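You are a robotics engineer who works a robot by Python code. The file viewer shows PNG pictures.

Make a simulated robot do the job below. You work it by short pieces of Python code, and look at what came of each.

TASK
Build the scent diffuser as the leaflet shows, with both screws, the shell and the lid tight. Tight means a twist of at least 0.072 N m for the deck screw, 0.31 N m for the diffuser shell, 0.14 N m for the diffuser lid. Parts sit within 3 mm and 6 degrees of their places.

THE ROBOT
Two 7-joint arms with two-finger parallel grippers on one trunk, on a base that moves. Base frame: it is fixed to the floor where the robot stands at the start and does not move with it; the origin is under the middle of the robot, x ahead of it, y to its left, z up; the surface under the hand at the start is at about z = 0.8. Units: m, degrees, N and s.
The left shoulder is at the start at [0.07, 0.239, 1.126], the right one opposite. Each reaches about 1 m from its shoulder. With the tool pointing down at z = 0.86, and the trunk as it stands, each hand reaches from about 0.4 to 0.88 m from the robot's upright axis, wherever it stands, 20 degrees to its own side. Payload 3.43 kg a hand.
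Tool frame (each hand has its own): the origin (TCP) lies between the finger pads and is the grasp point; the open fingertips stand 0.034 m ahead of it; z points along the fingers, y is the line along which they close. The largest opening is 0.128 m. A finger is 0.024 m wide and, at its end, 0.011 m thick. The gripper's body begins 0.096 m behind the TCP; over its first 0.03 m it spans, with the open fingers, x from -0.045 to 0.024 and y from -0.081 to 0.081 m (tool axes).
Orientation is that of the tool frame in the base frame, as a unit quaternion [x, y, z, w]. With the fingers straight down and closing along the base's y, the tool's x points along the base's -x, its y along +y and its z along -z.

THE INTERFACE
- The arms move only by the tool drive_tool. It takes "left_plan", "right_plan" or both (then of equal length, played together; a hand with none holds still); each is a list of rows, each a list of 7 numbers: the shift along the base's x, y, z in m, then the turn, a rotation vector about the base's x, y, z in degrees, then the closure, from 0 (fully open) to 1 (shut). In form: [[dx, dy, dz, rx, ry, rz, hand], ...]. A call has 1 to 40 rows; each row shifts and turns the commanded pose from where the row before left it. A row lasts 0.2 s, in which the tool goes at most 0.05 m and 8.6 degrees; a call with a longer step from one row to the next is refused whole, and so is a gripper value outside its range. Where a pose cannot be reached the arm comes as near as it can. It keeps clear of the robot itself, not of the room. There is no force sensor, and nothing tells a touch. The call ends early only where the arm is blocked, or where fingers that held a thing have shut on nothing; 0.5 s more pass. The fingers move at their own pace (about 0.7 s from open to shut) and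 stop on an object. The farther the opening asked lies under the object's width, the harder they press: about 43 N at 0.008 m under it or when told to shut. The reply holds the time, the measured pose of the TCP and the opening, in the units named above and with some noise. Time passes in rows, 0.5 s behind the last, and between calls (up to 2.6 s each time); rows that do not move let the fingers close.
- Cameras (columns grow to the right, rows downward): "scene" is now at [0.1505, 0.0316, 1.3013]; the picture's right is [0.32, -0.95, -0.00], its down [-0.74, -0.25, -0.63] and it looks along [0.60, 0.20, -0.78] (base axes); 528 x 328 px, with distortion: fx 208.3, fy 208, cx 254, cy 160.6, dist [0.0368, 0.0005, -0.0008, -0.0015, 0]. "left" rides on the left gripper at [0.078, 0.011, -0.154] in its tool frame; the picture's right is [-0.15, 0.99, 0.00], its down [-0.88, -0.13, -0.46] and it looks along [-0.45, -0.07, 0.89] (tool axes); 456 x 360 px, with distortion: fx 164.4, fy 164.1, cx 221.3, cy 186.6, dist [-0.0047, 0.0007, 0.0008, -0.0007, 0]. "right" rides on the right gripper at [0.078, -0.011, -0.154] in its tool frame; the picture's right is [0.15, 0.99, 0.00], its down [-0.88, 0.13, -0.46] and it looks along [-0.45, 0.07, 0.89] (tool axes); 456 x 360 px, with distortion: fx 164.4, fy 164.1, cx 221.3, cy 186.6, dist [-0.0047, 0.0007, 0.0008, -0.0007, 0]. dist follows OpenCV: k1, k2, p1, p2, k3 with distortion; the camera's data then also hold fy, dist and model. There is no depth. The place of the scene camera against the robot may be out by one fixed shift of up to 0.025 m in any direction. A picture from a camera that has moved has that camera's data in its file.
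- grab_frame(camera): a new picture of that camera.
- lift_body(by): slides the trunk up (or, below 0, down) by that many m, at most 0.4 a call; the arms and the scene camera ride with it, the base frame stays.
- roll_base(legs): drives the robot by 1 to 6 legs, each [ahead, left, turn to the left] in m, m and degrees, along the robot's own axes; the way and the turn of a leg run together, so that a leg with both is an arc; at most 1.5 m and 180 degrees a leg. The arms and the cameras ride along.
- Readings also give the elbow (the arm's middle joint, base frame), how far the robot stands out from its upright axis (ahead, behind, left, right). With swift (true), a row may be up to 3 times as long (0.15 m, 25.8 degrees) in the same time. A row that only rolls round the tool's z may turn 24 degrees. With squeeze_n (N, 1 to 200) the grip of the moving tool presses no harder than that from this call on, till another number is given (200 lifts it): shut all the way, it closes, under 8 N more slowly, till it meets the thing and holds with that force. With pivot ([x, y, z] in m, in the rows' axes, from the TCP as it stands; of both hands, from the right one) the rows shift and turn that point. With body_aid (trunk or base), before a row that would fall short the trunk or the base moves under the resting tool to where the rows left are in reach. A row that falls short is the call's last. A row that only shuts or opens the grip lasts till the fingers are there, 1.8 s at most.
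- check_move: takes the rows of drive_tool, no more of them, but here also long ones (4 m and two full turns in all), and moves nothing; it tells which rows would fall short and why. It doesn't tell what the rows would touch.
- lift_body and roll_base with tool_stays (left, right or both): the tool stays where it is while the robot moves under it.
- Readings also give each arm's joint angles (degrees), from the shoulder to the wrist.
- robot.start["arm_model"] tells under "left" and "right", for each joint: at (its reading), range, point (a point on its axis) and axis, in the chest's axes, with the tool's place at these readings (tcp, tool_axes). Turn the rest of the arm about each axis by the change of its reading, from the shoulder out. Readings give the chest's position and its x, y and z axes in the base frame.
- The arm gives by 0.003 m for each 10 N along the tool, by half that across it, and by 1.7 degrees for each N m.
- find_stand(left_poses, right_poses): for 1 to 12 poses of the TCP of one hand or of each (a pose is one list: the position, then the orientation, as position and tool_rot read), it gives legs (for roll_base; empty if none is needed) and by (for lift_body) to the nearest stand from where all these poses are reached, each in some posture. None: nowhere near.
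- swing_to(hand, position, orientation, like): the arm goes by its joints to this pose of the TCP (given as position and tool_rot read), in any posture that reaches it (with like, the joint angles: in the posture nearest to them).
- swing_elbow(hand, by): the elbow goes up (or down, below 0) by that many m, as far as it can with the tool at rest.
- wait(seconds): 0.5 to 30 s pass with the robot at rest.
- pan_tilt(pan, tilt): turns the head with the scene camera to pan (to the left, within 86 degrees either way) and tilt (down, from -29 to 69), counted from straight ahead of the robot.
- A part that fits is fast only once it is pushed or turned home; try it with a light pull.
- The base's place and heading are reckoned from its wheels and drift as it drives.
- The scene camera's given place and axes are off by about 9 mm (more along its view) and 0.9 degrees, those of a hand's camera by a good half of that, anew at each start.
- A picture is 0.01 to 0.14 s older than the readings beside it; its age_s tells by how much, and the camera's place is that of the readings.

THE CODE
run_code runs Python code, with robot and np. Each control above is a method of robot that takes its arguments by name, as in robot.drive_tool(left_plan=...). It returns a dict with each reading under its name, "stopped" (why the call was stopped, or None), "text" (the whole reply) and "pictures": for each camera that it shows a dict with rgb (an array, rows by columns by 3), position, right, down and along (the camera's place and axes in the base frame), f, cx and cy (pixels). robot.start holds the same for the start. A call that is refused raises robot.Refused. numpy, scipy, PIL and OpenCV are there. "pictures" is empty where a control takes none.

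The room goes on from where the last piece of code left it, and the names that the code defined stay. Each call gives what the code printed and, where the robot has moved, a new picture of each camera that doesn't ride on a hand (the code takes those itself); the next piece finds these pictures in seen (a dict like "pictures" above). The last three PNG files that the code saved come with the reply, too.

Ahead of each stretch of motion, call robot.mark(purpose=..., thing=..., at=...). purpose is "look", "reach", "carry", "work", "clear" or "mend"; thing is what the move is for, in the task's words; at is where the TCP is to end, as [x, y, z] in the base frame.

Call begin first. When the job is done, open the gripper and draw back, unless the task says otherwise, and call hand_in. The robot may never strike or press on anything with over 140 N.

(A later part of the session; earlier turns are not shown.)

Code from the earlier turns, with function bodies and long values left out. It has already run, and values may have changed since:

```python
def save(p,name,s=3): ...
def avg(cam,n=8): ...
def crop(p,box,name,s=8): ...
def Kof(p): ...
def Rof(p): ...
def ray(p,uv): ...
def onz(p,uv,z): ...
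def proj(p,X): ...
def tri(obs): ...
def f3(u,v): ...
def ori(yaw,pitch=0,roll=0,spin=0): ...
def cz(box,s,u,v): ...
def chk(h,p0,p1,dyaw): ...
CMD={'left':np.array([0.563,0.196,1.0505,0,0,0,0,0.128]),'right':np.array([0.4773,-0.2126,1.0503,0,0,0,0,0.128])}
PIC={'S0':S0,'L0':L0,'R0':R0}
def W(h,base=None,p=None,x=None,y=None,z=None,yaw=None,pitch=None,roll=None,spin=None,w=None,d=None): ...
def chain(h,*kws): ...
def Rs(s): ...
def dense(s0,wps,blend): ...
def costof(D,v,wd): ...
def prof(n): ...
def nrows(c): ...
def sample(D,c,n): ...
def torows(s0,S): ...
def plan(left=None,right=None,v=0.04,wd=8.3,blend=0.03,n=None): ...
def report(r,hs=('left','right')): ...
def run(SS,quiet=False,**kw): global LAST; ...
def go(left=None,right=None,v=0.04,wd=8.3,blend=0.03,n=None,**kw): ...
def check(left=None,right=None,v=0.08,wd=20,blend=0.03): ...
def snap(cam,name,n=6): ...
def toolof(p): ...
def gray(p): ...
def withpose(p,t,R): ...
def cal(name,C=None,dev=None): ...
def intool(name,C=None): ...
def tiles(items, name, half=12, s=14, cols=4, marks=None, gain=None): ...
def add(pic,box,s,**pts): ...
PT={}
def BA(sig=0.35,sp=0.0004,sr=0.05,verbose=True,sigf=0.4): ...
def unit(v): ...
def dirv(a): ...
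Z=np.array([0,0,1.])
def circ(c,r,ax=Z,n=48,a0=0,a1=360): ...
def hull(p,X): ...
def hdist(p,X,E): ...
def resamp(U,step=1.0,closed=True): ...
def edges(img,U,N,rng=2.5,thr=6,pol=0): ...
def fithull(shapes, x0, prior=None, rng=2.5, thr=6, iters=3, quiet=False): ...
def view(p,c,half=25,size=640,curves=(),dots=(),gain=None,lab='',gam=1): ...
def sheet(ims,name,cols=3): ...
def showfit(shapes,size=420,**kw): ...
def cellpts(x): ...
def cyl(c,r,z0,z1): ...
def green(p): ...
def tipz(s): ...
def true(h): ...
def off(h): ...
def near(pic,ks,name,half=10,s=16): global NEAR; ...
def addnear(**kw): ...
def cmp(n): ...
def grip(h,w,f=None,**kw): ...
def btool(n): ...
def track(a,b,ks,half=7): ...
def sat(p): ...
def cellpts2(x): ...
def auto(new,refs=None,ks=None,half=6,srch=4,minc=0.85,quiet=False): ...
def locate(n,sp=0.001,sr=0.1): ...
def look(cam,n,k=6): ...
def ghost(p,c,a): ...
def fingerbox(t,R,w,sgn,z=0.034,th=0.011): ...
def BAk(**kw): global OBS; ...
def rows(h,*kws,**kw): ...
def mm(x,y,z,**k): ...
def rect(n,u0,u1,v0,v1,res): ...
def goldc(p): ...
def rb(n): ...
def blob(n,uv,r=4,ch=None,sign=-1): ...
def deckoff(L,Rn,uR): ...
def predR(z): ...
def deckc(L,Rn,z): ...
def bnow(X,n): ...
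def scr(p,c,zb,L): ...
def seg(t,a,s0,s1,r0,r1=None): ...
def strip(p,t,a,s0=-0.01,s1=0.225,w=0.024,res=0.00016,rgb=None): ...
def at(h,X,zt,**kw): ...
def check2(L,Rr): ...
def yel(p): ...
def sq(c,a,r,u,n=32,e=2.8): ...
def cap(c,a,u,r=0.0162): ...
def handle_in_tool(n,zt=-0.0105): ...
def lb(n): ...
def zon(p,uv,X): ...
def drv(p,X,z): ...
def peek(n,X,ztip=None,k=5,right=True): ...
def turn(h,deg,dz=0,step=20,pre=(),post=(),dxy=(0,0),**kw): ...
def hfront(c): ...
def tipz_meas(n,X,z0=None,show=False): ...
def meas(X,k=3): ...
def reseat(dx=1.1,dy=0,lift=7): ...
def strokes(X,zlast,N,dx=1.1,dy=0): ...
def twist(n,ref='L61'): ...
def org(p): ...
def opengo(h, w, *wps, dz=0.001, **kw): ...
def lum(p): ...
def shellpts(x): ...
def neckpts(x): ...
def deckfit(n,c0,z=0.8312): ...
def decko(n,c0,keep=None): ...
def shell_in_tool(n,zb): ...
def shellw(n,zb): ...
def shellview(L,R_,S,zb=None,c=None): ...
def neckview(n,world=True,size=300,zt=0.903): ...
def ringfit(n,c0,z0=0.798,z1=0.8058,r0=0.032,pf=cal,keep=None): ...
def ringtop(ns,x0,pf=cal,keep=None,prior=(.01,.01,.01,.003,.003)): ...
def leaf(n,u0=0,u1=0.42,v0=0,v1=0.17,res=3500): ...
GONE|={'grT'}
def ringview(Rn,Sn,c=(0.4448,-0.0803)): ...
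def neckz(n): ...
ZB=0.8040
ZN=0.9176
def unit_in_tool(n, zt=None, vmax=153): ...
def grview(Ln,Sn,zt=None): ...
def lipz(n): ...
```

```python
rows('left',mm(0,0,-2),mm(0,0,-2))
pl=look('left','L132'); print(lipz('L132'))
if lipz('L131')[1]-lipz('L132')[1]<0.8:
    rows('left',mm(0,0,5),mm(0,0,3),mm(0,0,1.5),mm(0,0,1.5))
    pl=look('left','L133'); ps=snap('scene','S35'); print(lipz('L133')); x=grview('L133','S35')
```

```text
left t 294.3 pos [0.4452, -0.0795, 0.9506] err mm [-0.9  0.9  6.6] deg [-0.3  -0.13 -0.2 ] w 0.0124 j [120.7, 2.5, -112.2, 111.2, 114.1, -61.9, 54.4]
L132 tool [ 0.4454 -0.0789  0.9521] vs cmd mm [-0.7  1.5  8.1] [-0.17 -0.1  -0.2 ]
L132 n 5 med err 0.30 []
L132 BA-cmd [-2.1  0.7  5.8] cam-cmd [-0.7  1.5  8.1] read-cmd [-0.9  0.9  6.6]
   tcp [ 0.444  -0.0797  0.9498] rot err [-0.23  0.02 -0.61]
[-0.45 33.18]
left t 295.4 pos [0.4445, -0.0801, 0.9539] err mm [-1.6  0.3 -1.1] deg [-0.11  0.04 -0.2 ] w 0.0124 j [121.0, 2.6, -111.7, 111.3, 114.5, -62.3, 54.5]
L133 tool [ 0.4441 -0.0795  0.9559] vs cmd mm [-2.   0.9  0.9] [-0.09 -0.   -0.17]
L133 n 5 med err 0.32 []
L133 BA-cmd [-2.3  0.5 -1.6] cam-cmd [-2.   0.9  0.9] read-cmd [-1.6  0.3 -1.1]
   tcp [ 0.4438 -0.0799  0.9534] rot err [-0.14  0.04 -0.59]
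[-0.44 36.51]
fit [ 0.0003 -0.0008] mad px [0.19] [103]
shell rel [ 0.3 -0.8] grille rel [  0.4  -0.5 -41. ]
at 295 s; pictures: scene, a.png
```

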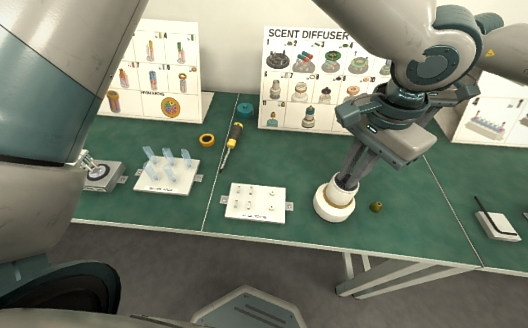

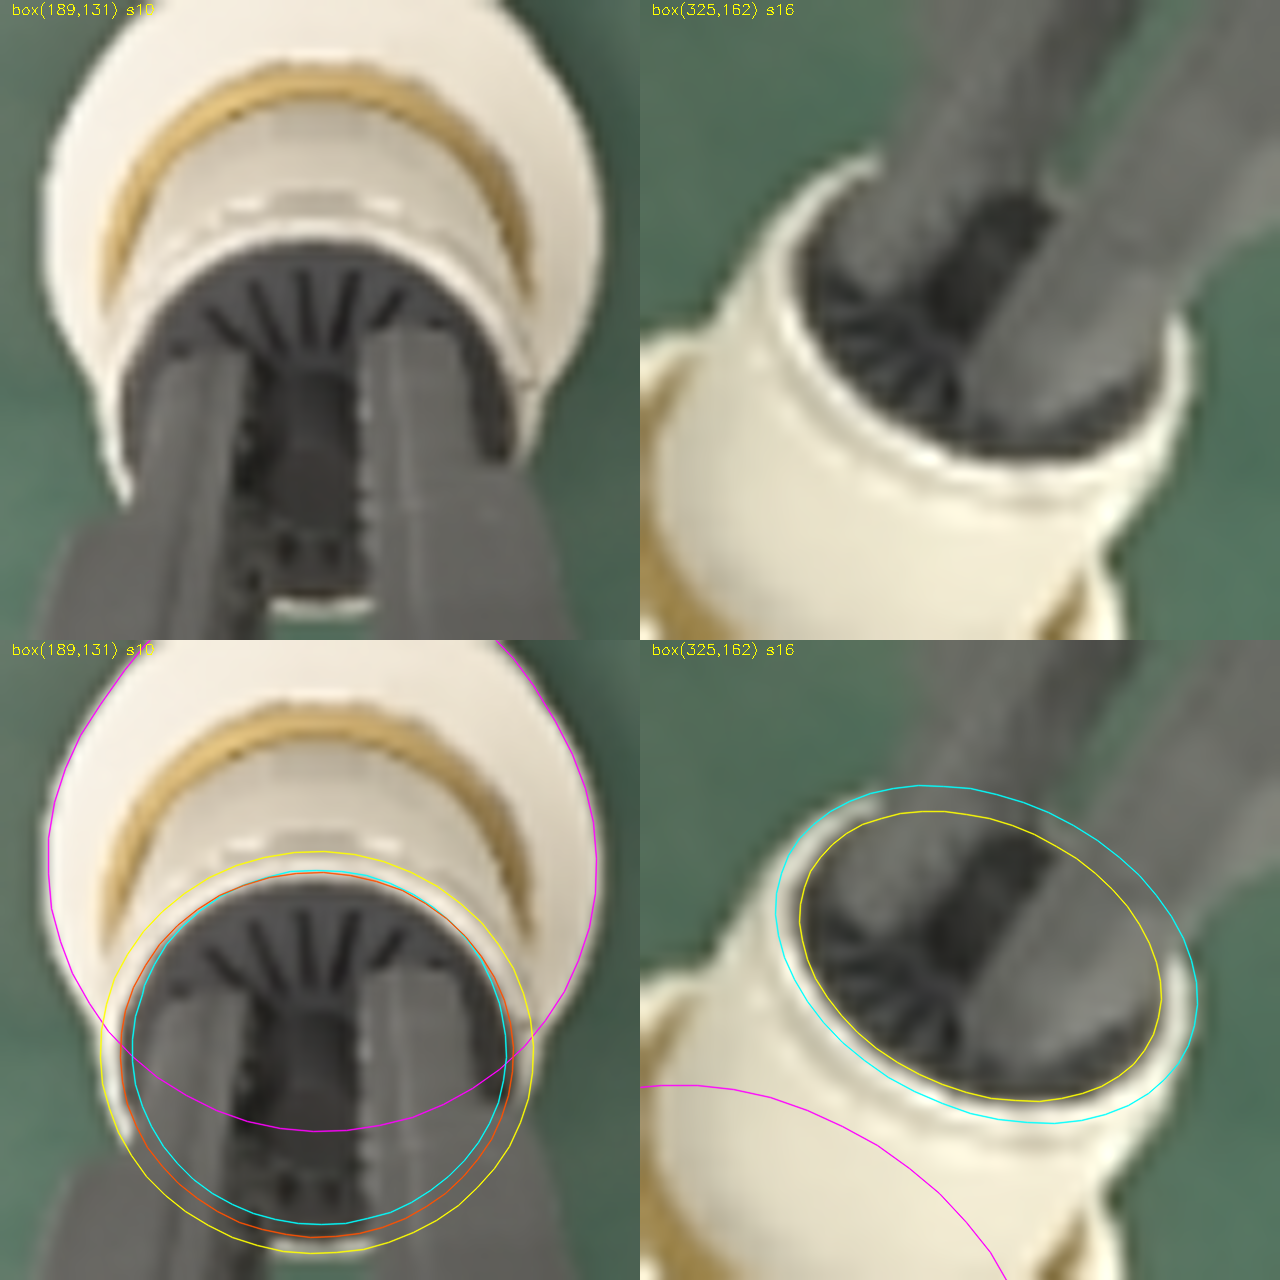

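```python
rows('left',mm(0,-0.2,4),mm(0,0,4),mm(0,0,0),mm(0,0,-3),mm(0,0,-4),mm(0,0,-4),mm(0,0,-4),mm(0,0,-3),mm(0,0,-3))
pl=look('left','L134'); print(lipz('L134')); pr=snap('right','R134'); ps=snap('scene','S36')
ims=[]
cand=[]
for n in PIC:
    try:
        p=cal(n); X=np.array([[0.707,-0.217,0.798],[0.707,-0.217,0.8095]]); 
        if (X[0]-p['position'])@p['along']<=0: continue
        Q=proj(p,X)
        if 10<Q[0,0]<446 and 10<Q[0,1]<215: cand.append((round(float(np.linalg.norm(Q[1]-Q[0])),1),n))
    except Exception: pass
cand.sort(reverse=True); print(cand[:14])
for n in [cand[0][1],cand[2][1],cand[5][1],'R134','S23','R121']:
    p=cal(n); u=proj(p,np.array([[0.707,-0.217,0.804]]))[0]; ims.append(view(p,u,24,480,lab=n,gam=0.7,curves=[hull(p,cyl([0.707,-0.217],0.0228,0.798,0.8095))[0]]))
sheet(ims,'a.png',3)
```

```text
left t 297.5 pos [0.4441, -0.0811, 0.9515] err mm [-2.  -0.5  9.5] deg [-0.04 -0.11 -0.09] w 0.0124 j [120.9, 2.1, -112.4, 111.2, 114.3, -61.7, 54.5]
L134 tool [ 0.444  -0.0808  0.952 ] vs cmd mm [-2.1 -0.2 10. ] [-0.1  -0.23 -0.06]
L134 n 5 med err 0.30 []
L134 BA-cmd [-3.   0.5  7.2] cam-cmd [-2.1 -0.2 10. ] read-cmd [-2.  -0.5  9.5]
   tcp [ 0.4431 -0.0801  0.9492] rot err [-0.11 -0.15 -0.56]
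[ 0.08 32.9 ]
R134 tool [ 0.7068 -0.2159  0.885 ] vs cmd mm [-2.4  2.1 -0. ] [ 0.13 -0.24 -0.06]
[(10.4, 'L113'), (9.3, 'L28'), (9.3, 'L27b'), (9.3, 'L27'), (8.8, 'L26'), (7.6, 'L32'), (7.6, 'L31'), (7.4, 'L115'), (7.2, 'L30'), (6.5, 'L54b'), (6.5, 'L54'), (6.4, 'L95'), (6.4, 'L94'), (6.4, 'L93')]
at 298 s; pictures: scene, a.png
```

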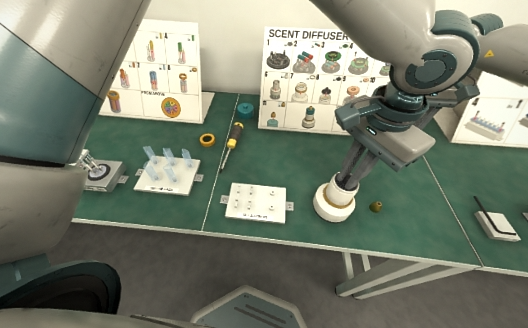

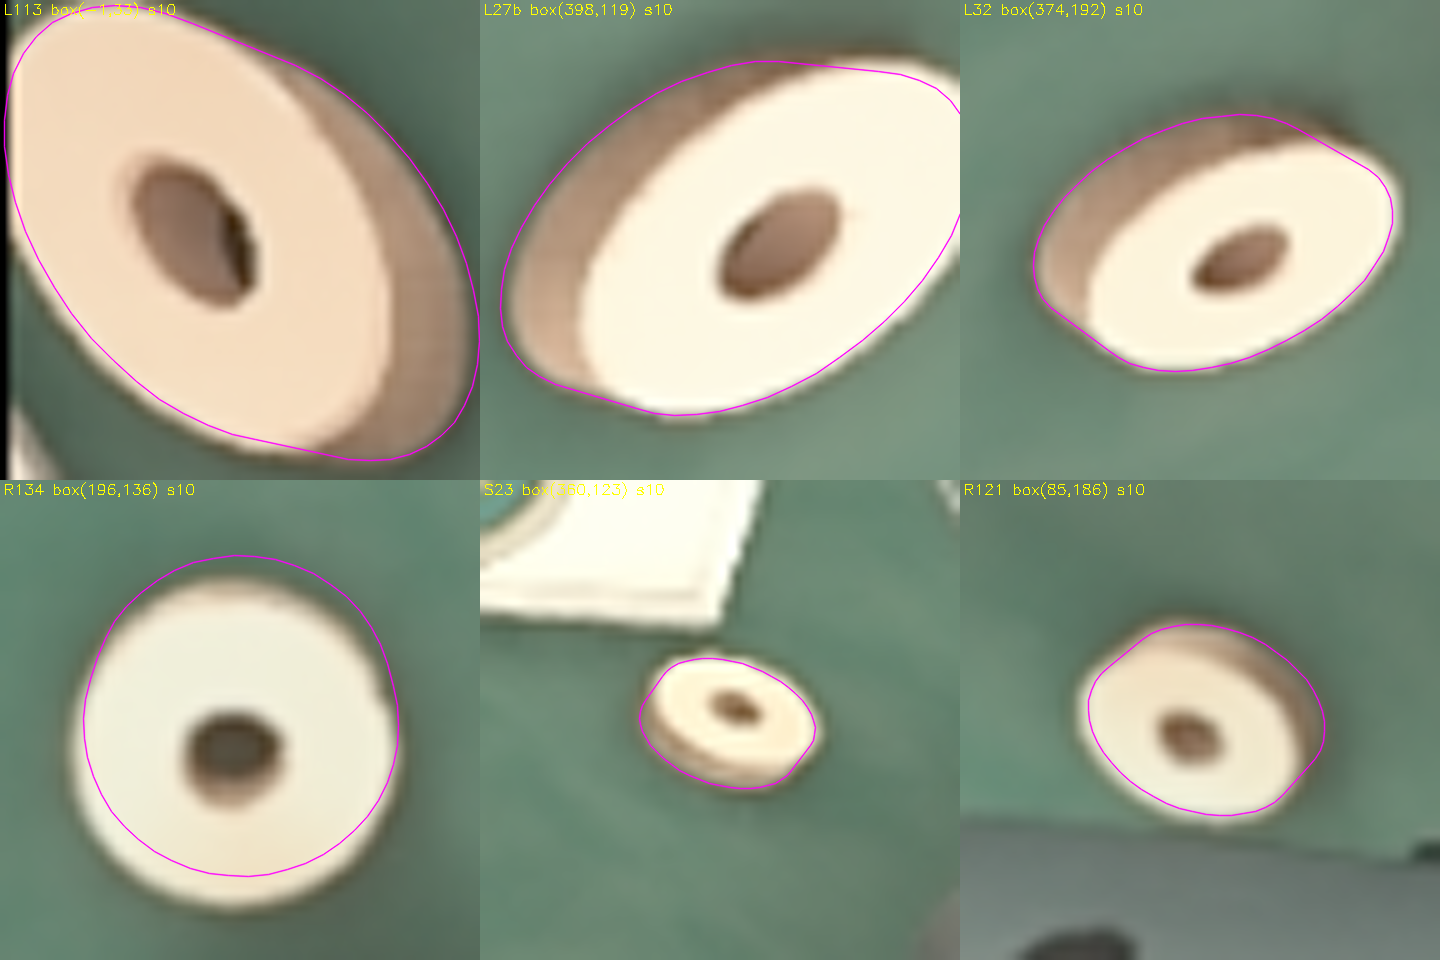

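```python
def seenin(X,X2=None,vmax=215):
    cand=[]
    for n in PIC:
        try:
            p=cal(n); P=np.array([X,X2 if X2 is not None else np.array(X)+[0,0,0.01]])
            if (P[0]-p['position'])@p['along']<=0: continue
            Q=proj(p,P)
            if 8<Q[0,0]<p['rgb'].shape[1]-8 and 8<Q[0,1]<vmax: cand.append((round(float(np.linalg.norm(Q[1]-Q[0])),1),n))
        except Exception: pass
    cand.sort(reverse=True); return cand
c=seenin([0.711,0.26,0.815]); print([a for a in c if a[1][0]!='S']); print({k:np.round(v,4) for k,v in PT.items() if k.startswith('l')})
ims=[]
for n in ['L121','S24','R97','L0','L9','R98']:
    p=cal(n); u=proj(p,np.array([[0.711,0.26,0.815]]))[0]; ims.append(view(p,u,40 if n[0]!='S' else 20,480,lab=n,gam=0.7,curves=[hull(p,cyl([0.711,0.26],0.0295,0.798,0.828))[0]]))
sheet(ims,'a.png',3)
```

```text
[(8.3, 'R98'), (7.2, 'R41'), (6.1, 'R45'), (6.0, 'R42'), (6.0, 'L33'), (5.3, 'L121'), (5.2, 'R33'), (5.1, 'R34'), (5.0, 'R97'), (5.0, 'R96'), (4.7, 'Ravg'), (4.7, 'R4'), (4.7, 'R3'), (4.7, 'R14'), (4.6, 'R9'), (4.6, 'R8'), (4.6, 'R7'), (4.6, 'R6b'), (4.6, 'R6'), (4.6, 'R5'), (4.6, 'R31'), (4.6, 'R30'), (4.6, 'R29'), (4.6, 'R28'), (4.6, 'R27'), (4.6, 'R26'), (4.6, 'R25b'), (4.6, 'R25'), (4.6, 'R24'), (4.6, 'R23'), (4.6, 'R22'), (4.6, 'R21'), (4.6, 'R20'), (4.6, 'R19b'), (4.6, 'R19'), (4.6, 'R18'), (4.6, 'R17'), (4.6, 'R16'), (4.6, 'R15'), (4.6, 'R13'), (4.6, 'R12'), (4.6, 'R11'), (4.6, 'R10'), (4.1, 'R2'), (1.9, 'L0')]
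{'lfL': array([0.6633, 0.1928, 0.8032]), 'lfR': array([ 0.7544, -0.2156,  0.8033])}
at 298 s; pictures: a.png
```

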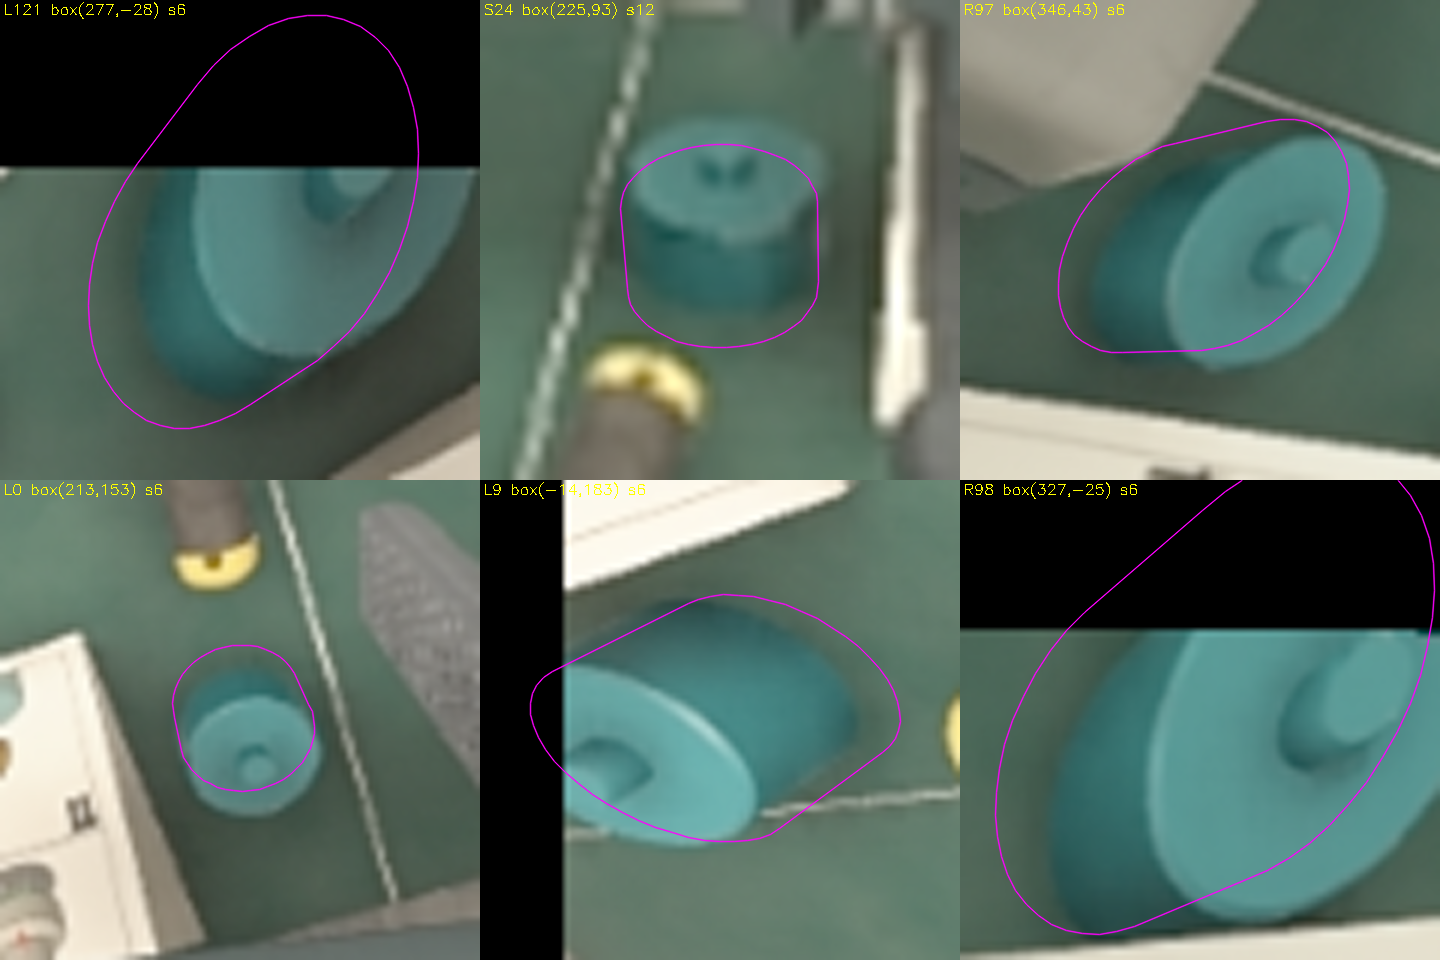

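```python
teal=lambda p:(p['rgb'][...,2].astype(np.float32)-p['rgb'][...,0].astype(np.float32))
inside=lambda U,N:(U[:,0]>3)&(U[:,1]>3)&(U[:,0]<452)
s=[]
for n in ['L121','S24','R97','L0','L9','R98']:
    p=cal(n); s.append(dict(p=p,f=lambda x:cyl(x,x[2],0.798,x[3]),img=teal(p),pol=-1,thr=2,rng=4,keep=inside))
xl=fithull(s,[0.721,0.26,0.029,0.829],[.01,.01,.003,.005],iters=4)
pk=tri([(cal('R97'),(346+(1305-960)/6-.5,43+255/6-.5)),(cal('L0'),(213+257/6-.5,153+(769-480)/6-.5)),(cal('R98'),(327+(1368-960)/6-.5,-25+(690-480)/6-.5))]); print(pk)
# leaflet left edge
L_=PT['lfL']; e=unit((PT['lfR']-L_)*[1,1,0]); nb=np.array([-e[1],e[0],0]); up=nb*0.5+Z*0.866
d=np.array([*xl[:2],0])-L_*[1,1,0]; print('lid left of edge',-d@e,'behind',d@nb)
ims=showfit(s,size=300)
sheet(ims,'a.png',6)
ims=[]
for n,c,h in (('S23',(265,85),60),('L0',(220,200),60),('S24',(275,70),60)):
    p=cal(n); ims.append(view(p,c,h,600,curves=[proj(p,np.array([L_,L_+0.3*up,L_+0.3*up+0.1*e,L_+0.1*e]))]))
sheet(ims,'b.png',3)
```

```text
fit [0.7242 0.2622 0.0294 0.8283] mad px [0.3, 0.3, 0.1, 0.2, 0.2, 0.2] [98, 54, 140, 75, 110, 135]
(array([0.7243, 0.262 , 0.8372]), [array([ 0.08, -0.29]), array([-0.  ,  0.27]), array([-0.75,  0.26])])
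lid left of edge 0.054443731073493186 behind 0.07454100779083543
at 298 s; pictures: a.png, b.png
```

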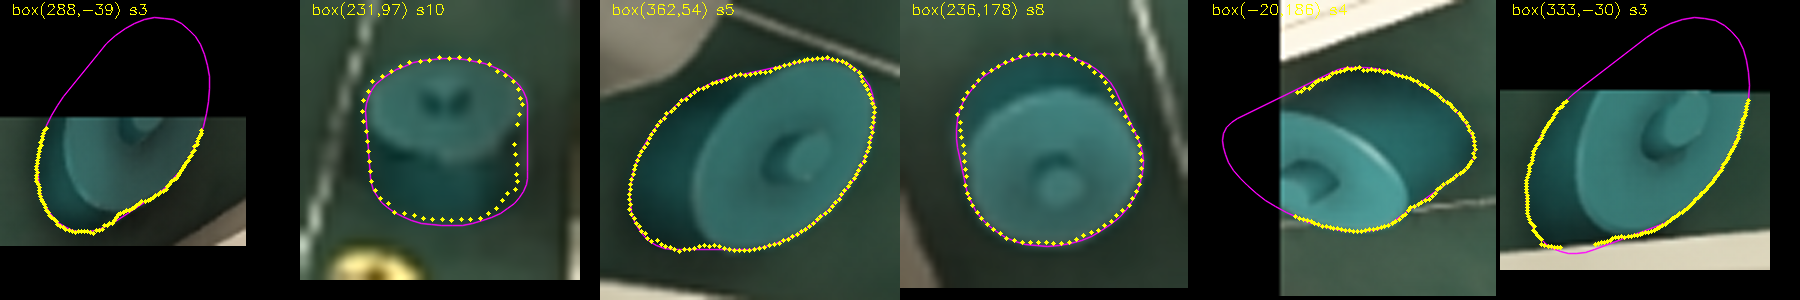

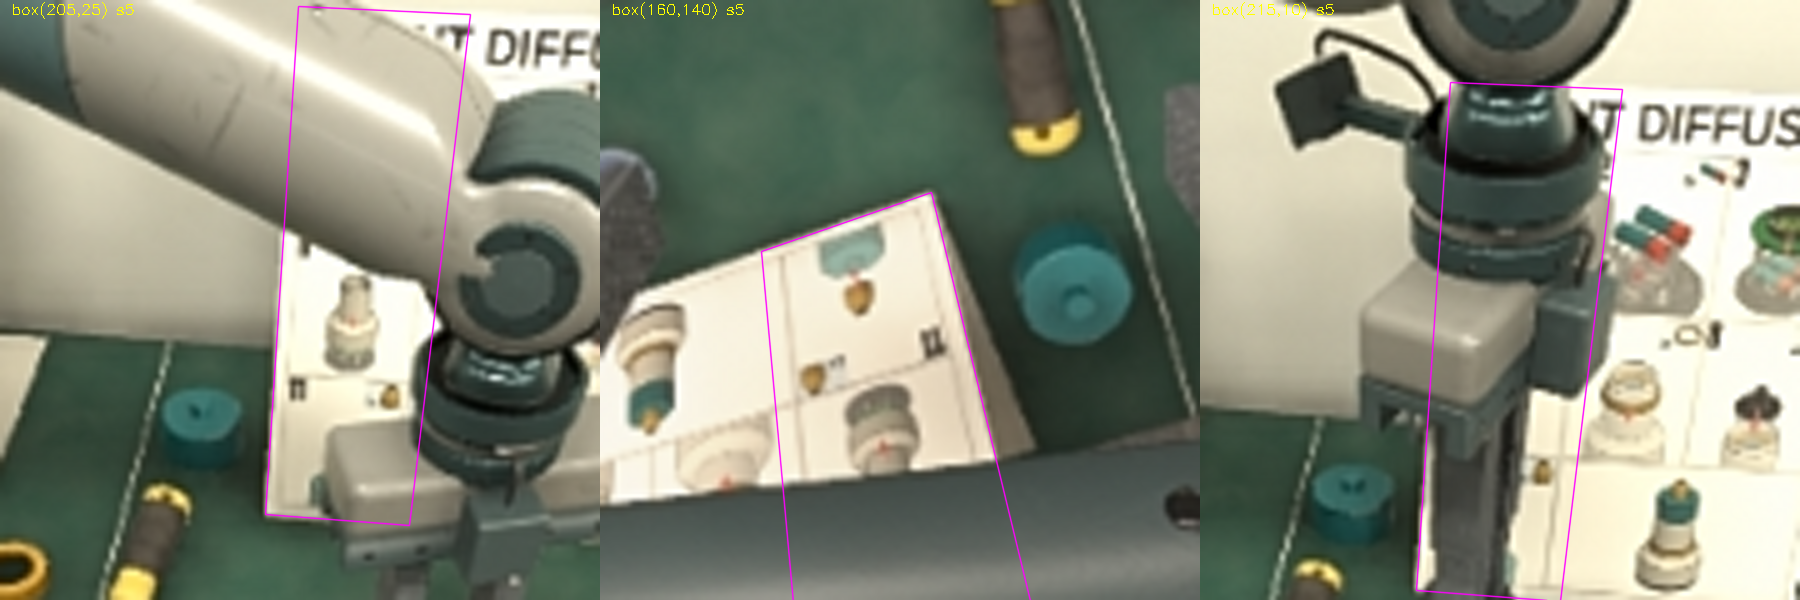

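```python
def padfit(n,zt,keep=None):
    p=intool(n); s=[dict(p=p,f=lambda x:cyl(x,x[2],zt,zt+0.011),img=lum(p),pol=-1,thr=15,rng=4,keep=keep)]
    return fithull(s,[-0.002,0,0.023],[.01,.01,.003],iters=4),s
xp,s=padfit('R134',0.8855-0.809); t,R=toolof(PIC['R134']); dp=R@np.array([*xp[:2],0.045]); print(dp)
robot.mark(purpose='clear',thing='grille',at=[0.444,-0.08,0.98])
rows('left',mm(0,0,8),dict(w=0.0175))
robot.mark(purpose='reach',thing='diffuser lid and pad',at=[0.7242,0.2622,0.85])
SS=plan(left=[dict(z=0.99),dict(p=[0.62,0.243,0.94],yaw=-66,w=0.075),dict(p=[0.7262,0.2612,0.893],yaw=-68,w=0.08)],right=[dict(d=[dp[0],dp[1],-0.02]),dict(z=0.8405)],v=0.04,blend=0.02)
print(np.round(SS['left'][:4],4))
txt=robot.check_move(left_plan=torows(CMD['left'],SS['left']),right_plan=torows(CMD['right'],SS['right']))['text']; print(txt[:500])
if txt.startswith('every'):
    r=run(SS); GONE|={'pad'}
    pl=look('left','L135'); pr=snap('right','R135'); ps=snap('scene','S37')
    save(PIC['L135'],'a.png',2); save(PIC['R135'],'b.png',2); save(PIC['S37'],'c.png',2)
```

```text
fit [-0.0045 -0.0019  0.0232] mad px [0.1] [101]
[ 0.0049 -0.0008 -0.045 ]
left t 298.2 pos [0.4443, -0.0807, 0.9515] err mm [-1.8 -0.1  1.5] deg [ 0.    0.   -0.09] w 0.0176 j [121.0, 2.3, -112.3, 111.3, 114.4, -61.8, 54.5]
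[[  0.4461  -0.0806   0.9657 -42.       0.       0.       0.       0.0175]
 [  0.4533  -0.0673   0.9876 -42.99     0.       0.       0.       0.0199]
 [  0.4717  -0.033    0.9826 -45.5288   0.       0.       0.       0.026 ]
 [  0.4901   0.0012   0.9774 -48.0657   0.       0.       0.       0.032 ]]
every row is in reach
left t 302.5 pos [0.7262, 0.2633, 0.8912] err mm [ 0.   2.1 -1.8] deg [-0.16 -0.03 -0.08] w 0.0788 j [105.0, 31.4, -117.9, 74.5, 108.2, -74.5, -30.5]
right t 302.5 pos [0.712, -0.2182, 0.8418] err mm [-2.1  0.6  1.3] deg [0.   0.   0.06] w 0.0668 j [87.8, 31.9, -93.4, 78.0, -91.1, 85.0, -145.7]
L135 tool [0.7246 0.2617 0.8929] vs cmd mm [-1.6  0.5 -0.1] [-0.2   0.05 -0.07]
no landmarks
R135 tool [ 0.7123 -0.2189  0.8411] vs cmd mm [-1.9 -0.1  0.6] [-0.   -0.01 -0.04]
at 303 s; pictures: scene, a.png, b.png, c.png
```

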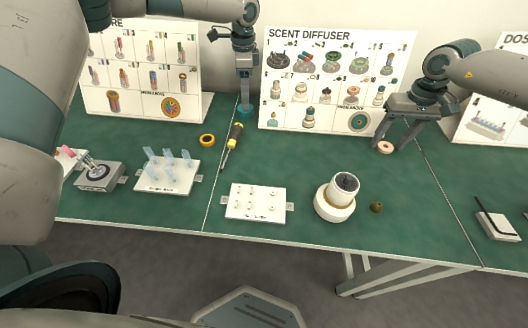

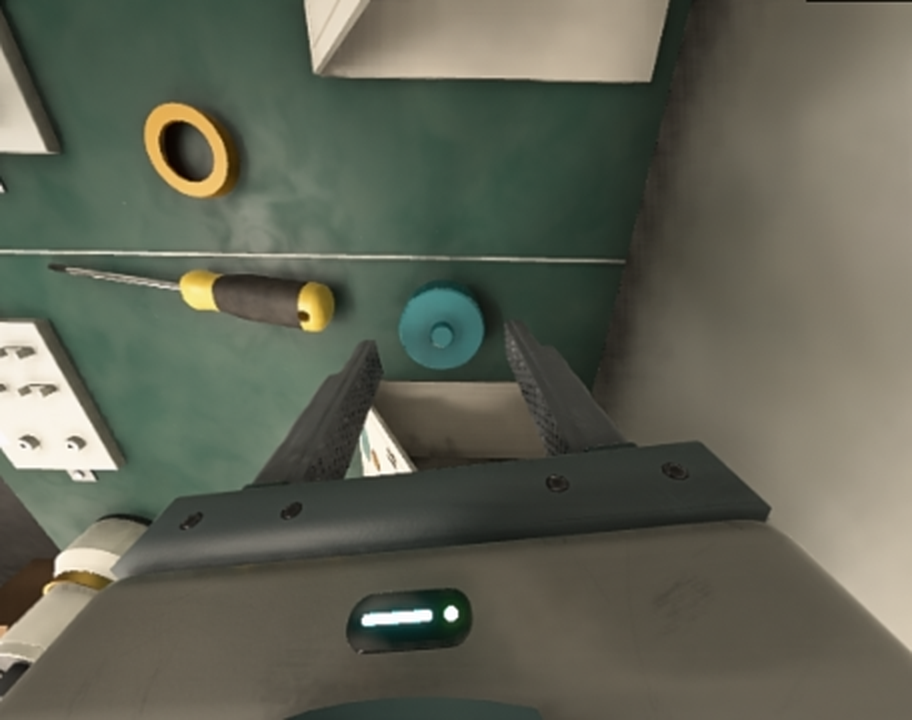

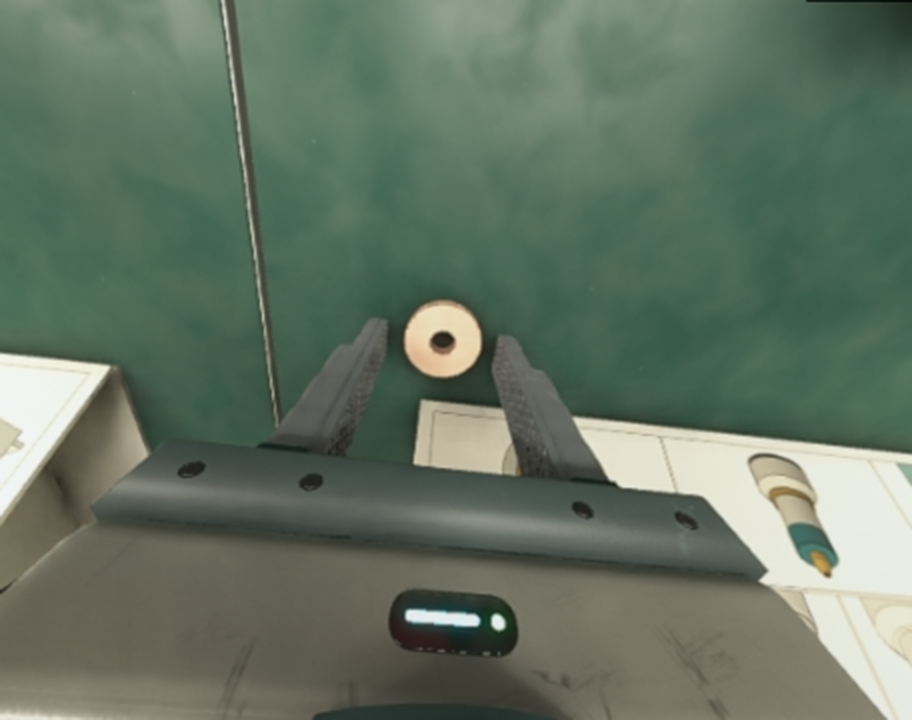

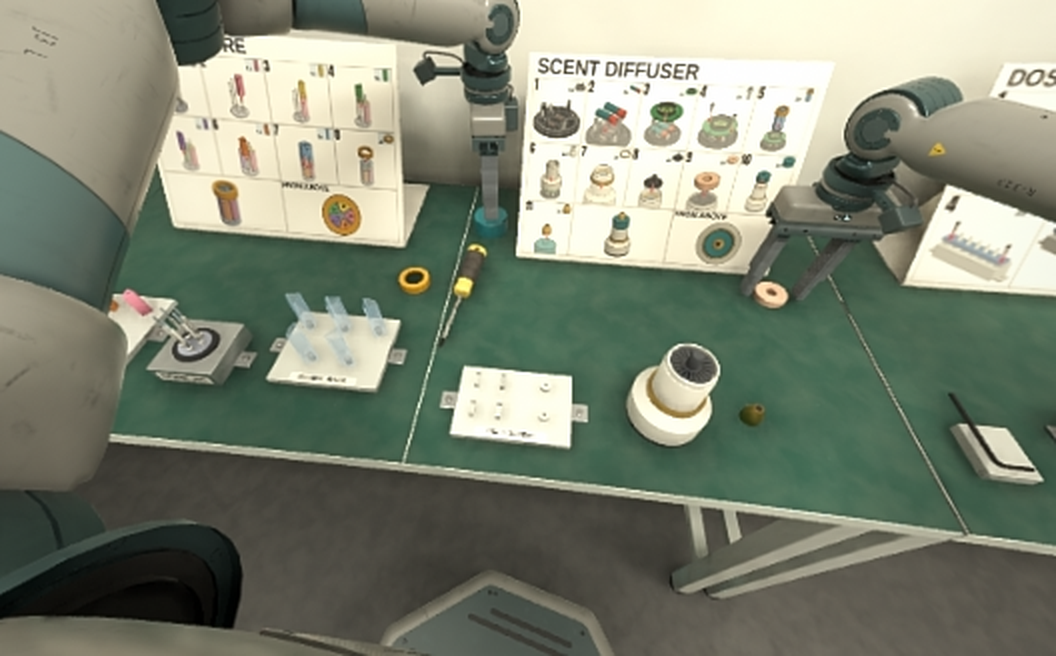

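```python
xp,s=padfit('R135',0.8414-0.809); t,R=toolof(PIC['R135']); dp=R@np.array([*xp[:2],0.0]); print(dp); ims=showfit(s,size=500)
def lidfit(n,zb,keep=None):
    p=intool(n); s=[dict(p=p,f=lambda x:cyl(x,x[2],zb,zb-0.0303),img=teal(p),pol=-1,thr=2,rng=4,keep=keep)]
    return fithull(s,[0,0,0.0294],[.01,.01,.003],iters=4),s
xl_,s=lidfit('L135',0.8925-0.798); t,R=toolof(PIC['L135']); dl=R@np.array([*xl_[:2],0.05]); print(dl); ims+=showfit(s,size=500,gam=0.7)
ims+=[view(PIC['S37'],(342,188),25,500,gam=0.7)]
sheet(ims,'a.png')
```

```text
fit [0.0016 0.0007 0.0233] mad px [0.1] [121]
[-0.0017  0.0003 -0.    ]
fit [ 0.     -0.0004  0.0295] mad px [0.2] [132]
[-0.0004 -0.0003 -0.05  ]
at 303 s; pictures: a.png
```

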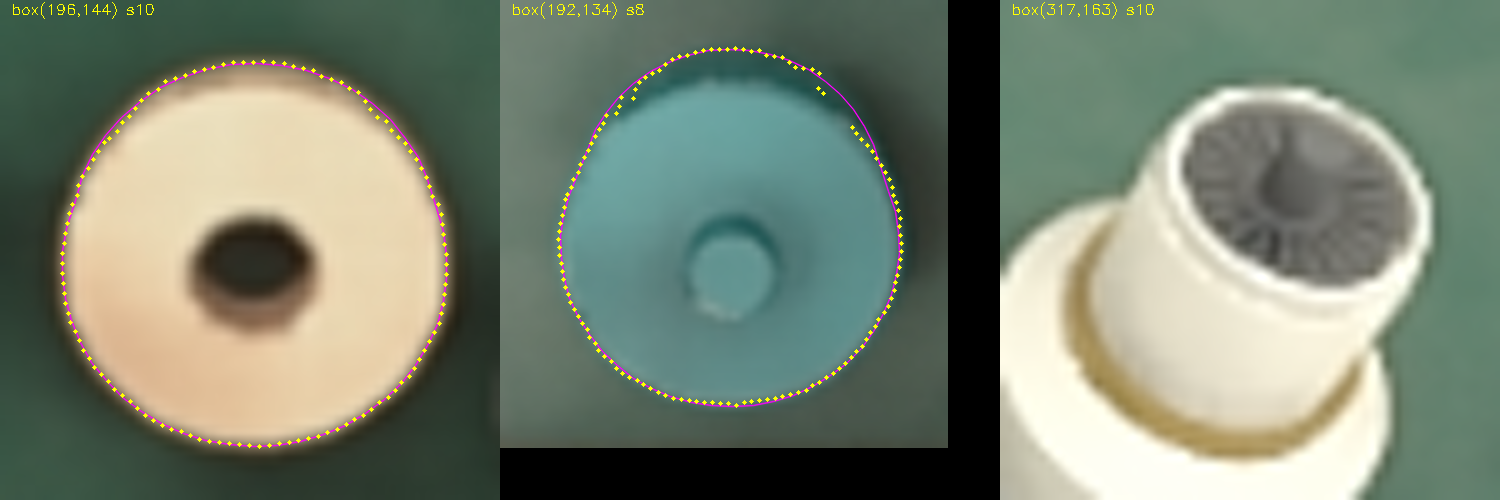

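```python
SS=plan(left=[mm(-0.4,-0.3,-47)],right=[mm(-1.3,0.3,-0.8)],v=0.018)
for h in SS: SS[h]=np.vstack([SS[h],SS[h][-1],W(h,SS[h][-1],w=0)])
r=run(SS,squeeze_n=22)
pl=snap('left','L136'); pr=snap('right','R136'); ps=snap('scene','S38')
kp=lambda U,N:np.abs(N[:,0])<0.85
xp,s=padfit('R136',0.8407-0.809,kp); ims=showfit(s,size=500)
xl_,s=lidfit('L136',0.846-0.798,kp); ims+=showfit(s,size=500,gam=0.7)
ims+=[view(PIC['S38'],(255,80),50,500),view(PIC['S38'],(386,143),20,500)]
sheet(ims,'a.png',2)
```

```text
left t 305.2 pos [0.7227, 0.261, 0.8449] err mm [-3.1  0.1 -1.1] deg [-0.09  0.06 -0.08] w 0.0591 j [101.5, 31.0, -119.2, 74.7, 106.4, -70.6, -29.7]
right t 305.2 pos [0.7103, -0.218, 0.841] err mm [-2.5  0.5  1.3] deg [-0.02  0.23  0.06] w 0.0455 j [87.8, 31.9, -93.4, 78.3, -91.0, 85.1, -145.6]
L136 tool [0.7218 0.2608 0.8464] vs cmd mm [-4.  -0.1  0.4] [-0.18  0.2   0.07]
R136 tool [ 0.7115 -0.2179  0.8419] vs cmd mm [-1.3  0.7  2.2] [ 0.03 -0.04 -0.01]
fit [-0.0009  0.0002  0.0234] mad px [0.19] [77]
fit [-0.0001 -0.      0.0294] mad px [0.2] [98]
at 305 s; pictures: scene, a.png
```

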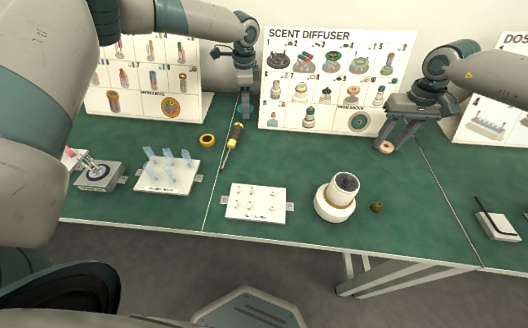

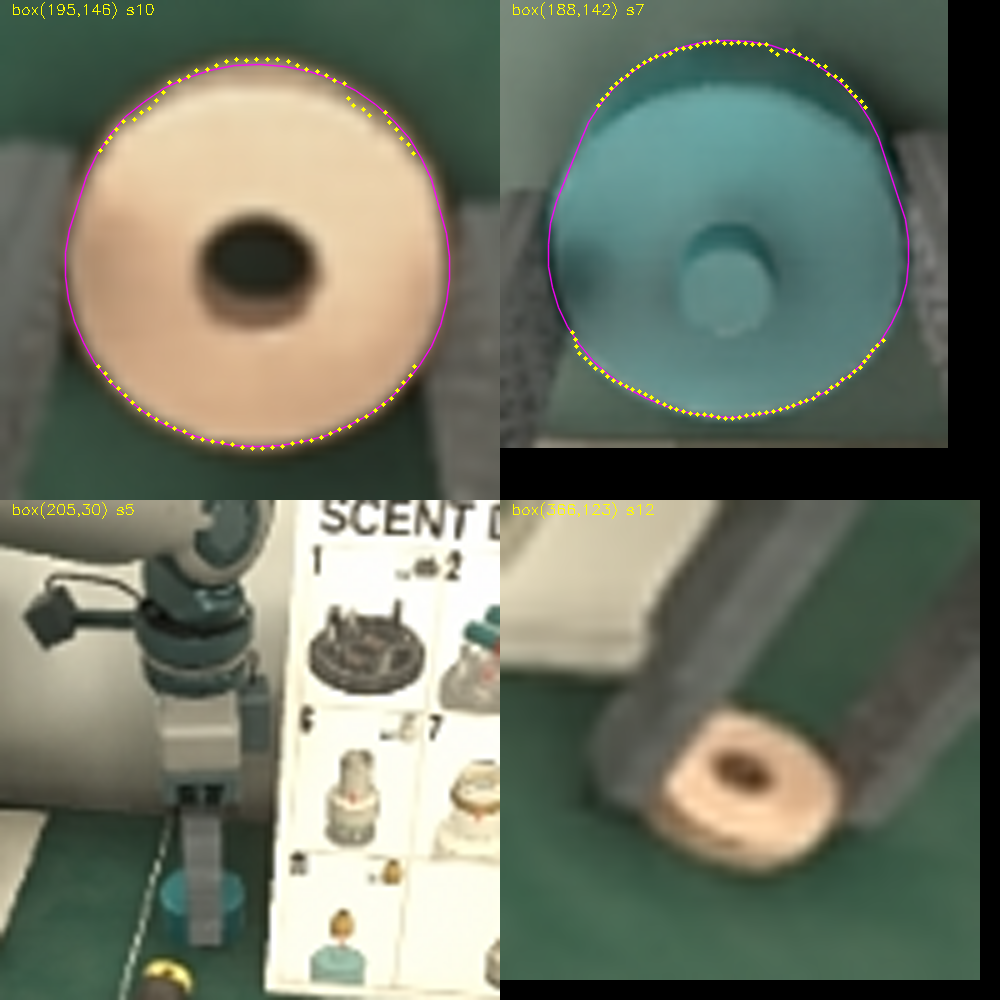

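```python
robot.mark(purpose='carry',thing='pad',at=[0.4442,-0.0804,0.954])
SS=plan(left=[mm(-2,3,45),dict(p=[0.62,0.242,0.925]),dict(p=[0.50,0.165,0.99],yaw=-5)],right=[mm(-3,0,50),dict(p=[0.56,-0.14,0.995],yaw=18),dict(p=[0.4462,-0.0822,0.995],yaw=20),dict(z=0.981)],v=0.035,blend=0.025)
txt=robot.check_move(left_plan=torows(CMD['left'],SS['left']),right_plan=torows(CMD['right'],SS['right']))['text']; print(len(SS['left']),txt[:500])
if txt.startswith('every'):
    r=run(SS)
    pl=look('left','L137'); pr=look('right','R137'); ps=snap('scene','S39')
    save(PIC['L137'],'a.png',2); save(PIC['R137'],'b.png',2)
```

```text
14 every row is in reach
left t 308.8 pos [0.4978, 0.1649, 0.9897] err mm [-2.2 -0.1 -0.3] deg [ 0.    0.11 -0.16] w 0.0591 j [128.0, 34.6, -122.4, 120.7, 113.4, -68.4, 67.5]
right t 308.8 pos [0.4424, -0.0811, 0.9821] err mm [-3.8  1.1  1.1] deg [-0.15  0.21 -0.3 ] w 0.0453 j [101.6, 29.0, -86.7, 126.4, -76.6, 91.3, -101.9]
L137 tool [0.4994 0.1659 0.9909] vs cmd mm [-0.6  0.9  0.9] [-0.01  0.08 -0.29]
L137 n 15 med err 0.32 [('c4', np.float64(0.9))]
L137 BA-cmd [-2.4  0.4  0.5] cam-cmd [-0.6  0.9  0.9] read-cmd [-2.2 -0.1 -0.3]
   tcp [0.4976 0.1654 0.9905] rot err [-0.09  0.18 -0.29]
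R137 tool [ 0.4425 -0.0814  0.9821] vs cmd mm [-3.7  0.8  1.1] [-0.14  0.04 -0.26]
R137 n 12 med err 0.26 []
R137 BA-cmd [-4.9  0.3  0.9] cam-cmd [-3.7  0.8  1.1] read-cmd [-3.8  1.1  1.1]
   tcp [ 0.4413 -0.0819  0.9819] rot err [-0.12  0.09 -0.27]
at 309 s; pictures: scene, a.png, b.png
```

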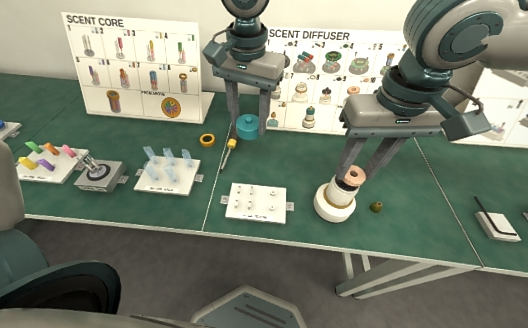

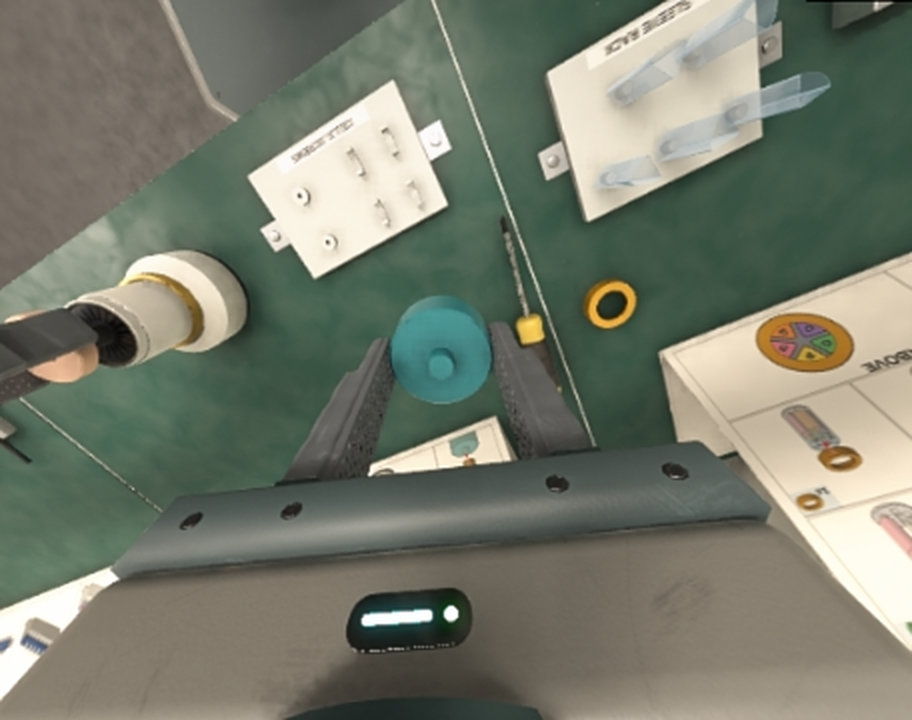

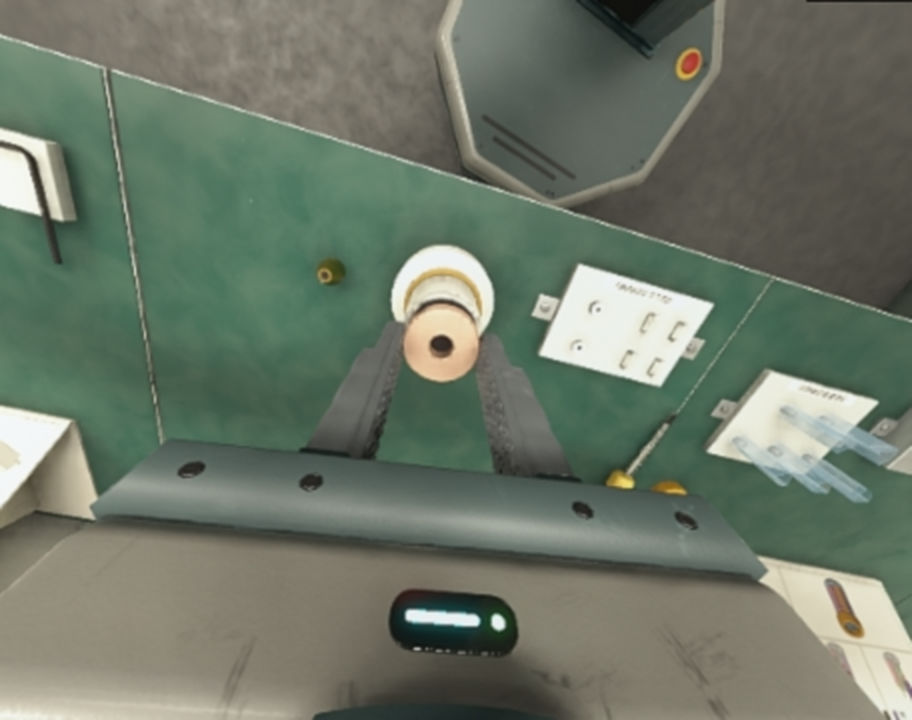

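```python
XP=np.array([-0.0009,0.0001])
def padview(Rn,Sn,Ln,zt=None):
    t,R=toolof(PIC[Rn]); zt=zt or btool(Rn)[0][2]
    x,s,T,p=unit_in_tool(Rn,zt,vmax=153)
    s2=[dict(p=p,f=lambda x:T(circ([*x,ZN],0.0245)),img=lum(p),pol=1,thr=25,rng=3,keep=lambda U,N:N[:,1]<-0.75)]
    try: x2=fithull(s2,x,[.01]*2)
    except Exception: x2=x
    pr=R@np.array([*XP,0.043]); print('shell rel',np.round(x*1e3,1),'lip rel',np.round(x2*1e3,1),'pad rel',np.round(pr*1e3,1))
    c=np.array([0.4442,-0.0806]); tt=np.r_[c-x,zt]; pc=tt+pr
    ims=[view(p,(221,160),38,540,gam=0.8)]; im2=[view(p,(221,160),38,540,curves=[s[0]['H'],hull(p,cyl(XP,0.0233,0.0427,0.0317))[0],proj(p,T(circ([*x,ZN],0.0245))),proj(p,T(circ([*x,0.9315],0.0067)))],gam=0.8)]
    for n,h in ((Sn,22),(Ln,38)):
        q=cal(n); u=proj(q,np.array([[*c,0.925]]))[0]; ims.append(view(q,u,h,540,gam=0.6))
        im2.append(view(q,u,h,540,curves=[proj(q,circ([*c,ZN],0.0272)),hull(q,cyl(pc,0.0233,pc[2],pc[2]+0.011))[0],hull(q,cyl(c,0.0067,0.911,0.9315))[0]],gam=0.6))
    sheet(ims+im2,'a.png',3); return x-pr[:2]
d=padview('R137','S39','L137'); print(d)
```

```text
fit [0.0028 0.0014] mad px [0.11] [90]
fit [0.0032 0.0015] mad px [0.1] [26]
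shell rel [2.8 1.4] lip rel [3.2 1.5] pad rel [  0.8   0.3 -43. ]
[0.002  0.0011]
at 309 s; pictures: a.png
```

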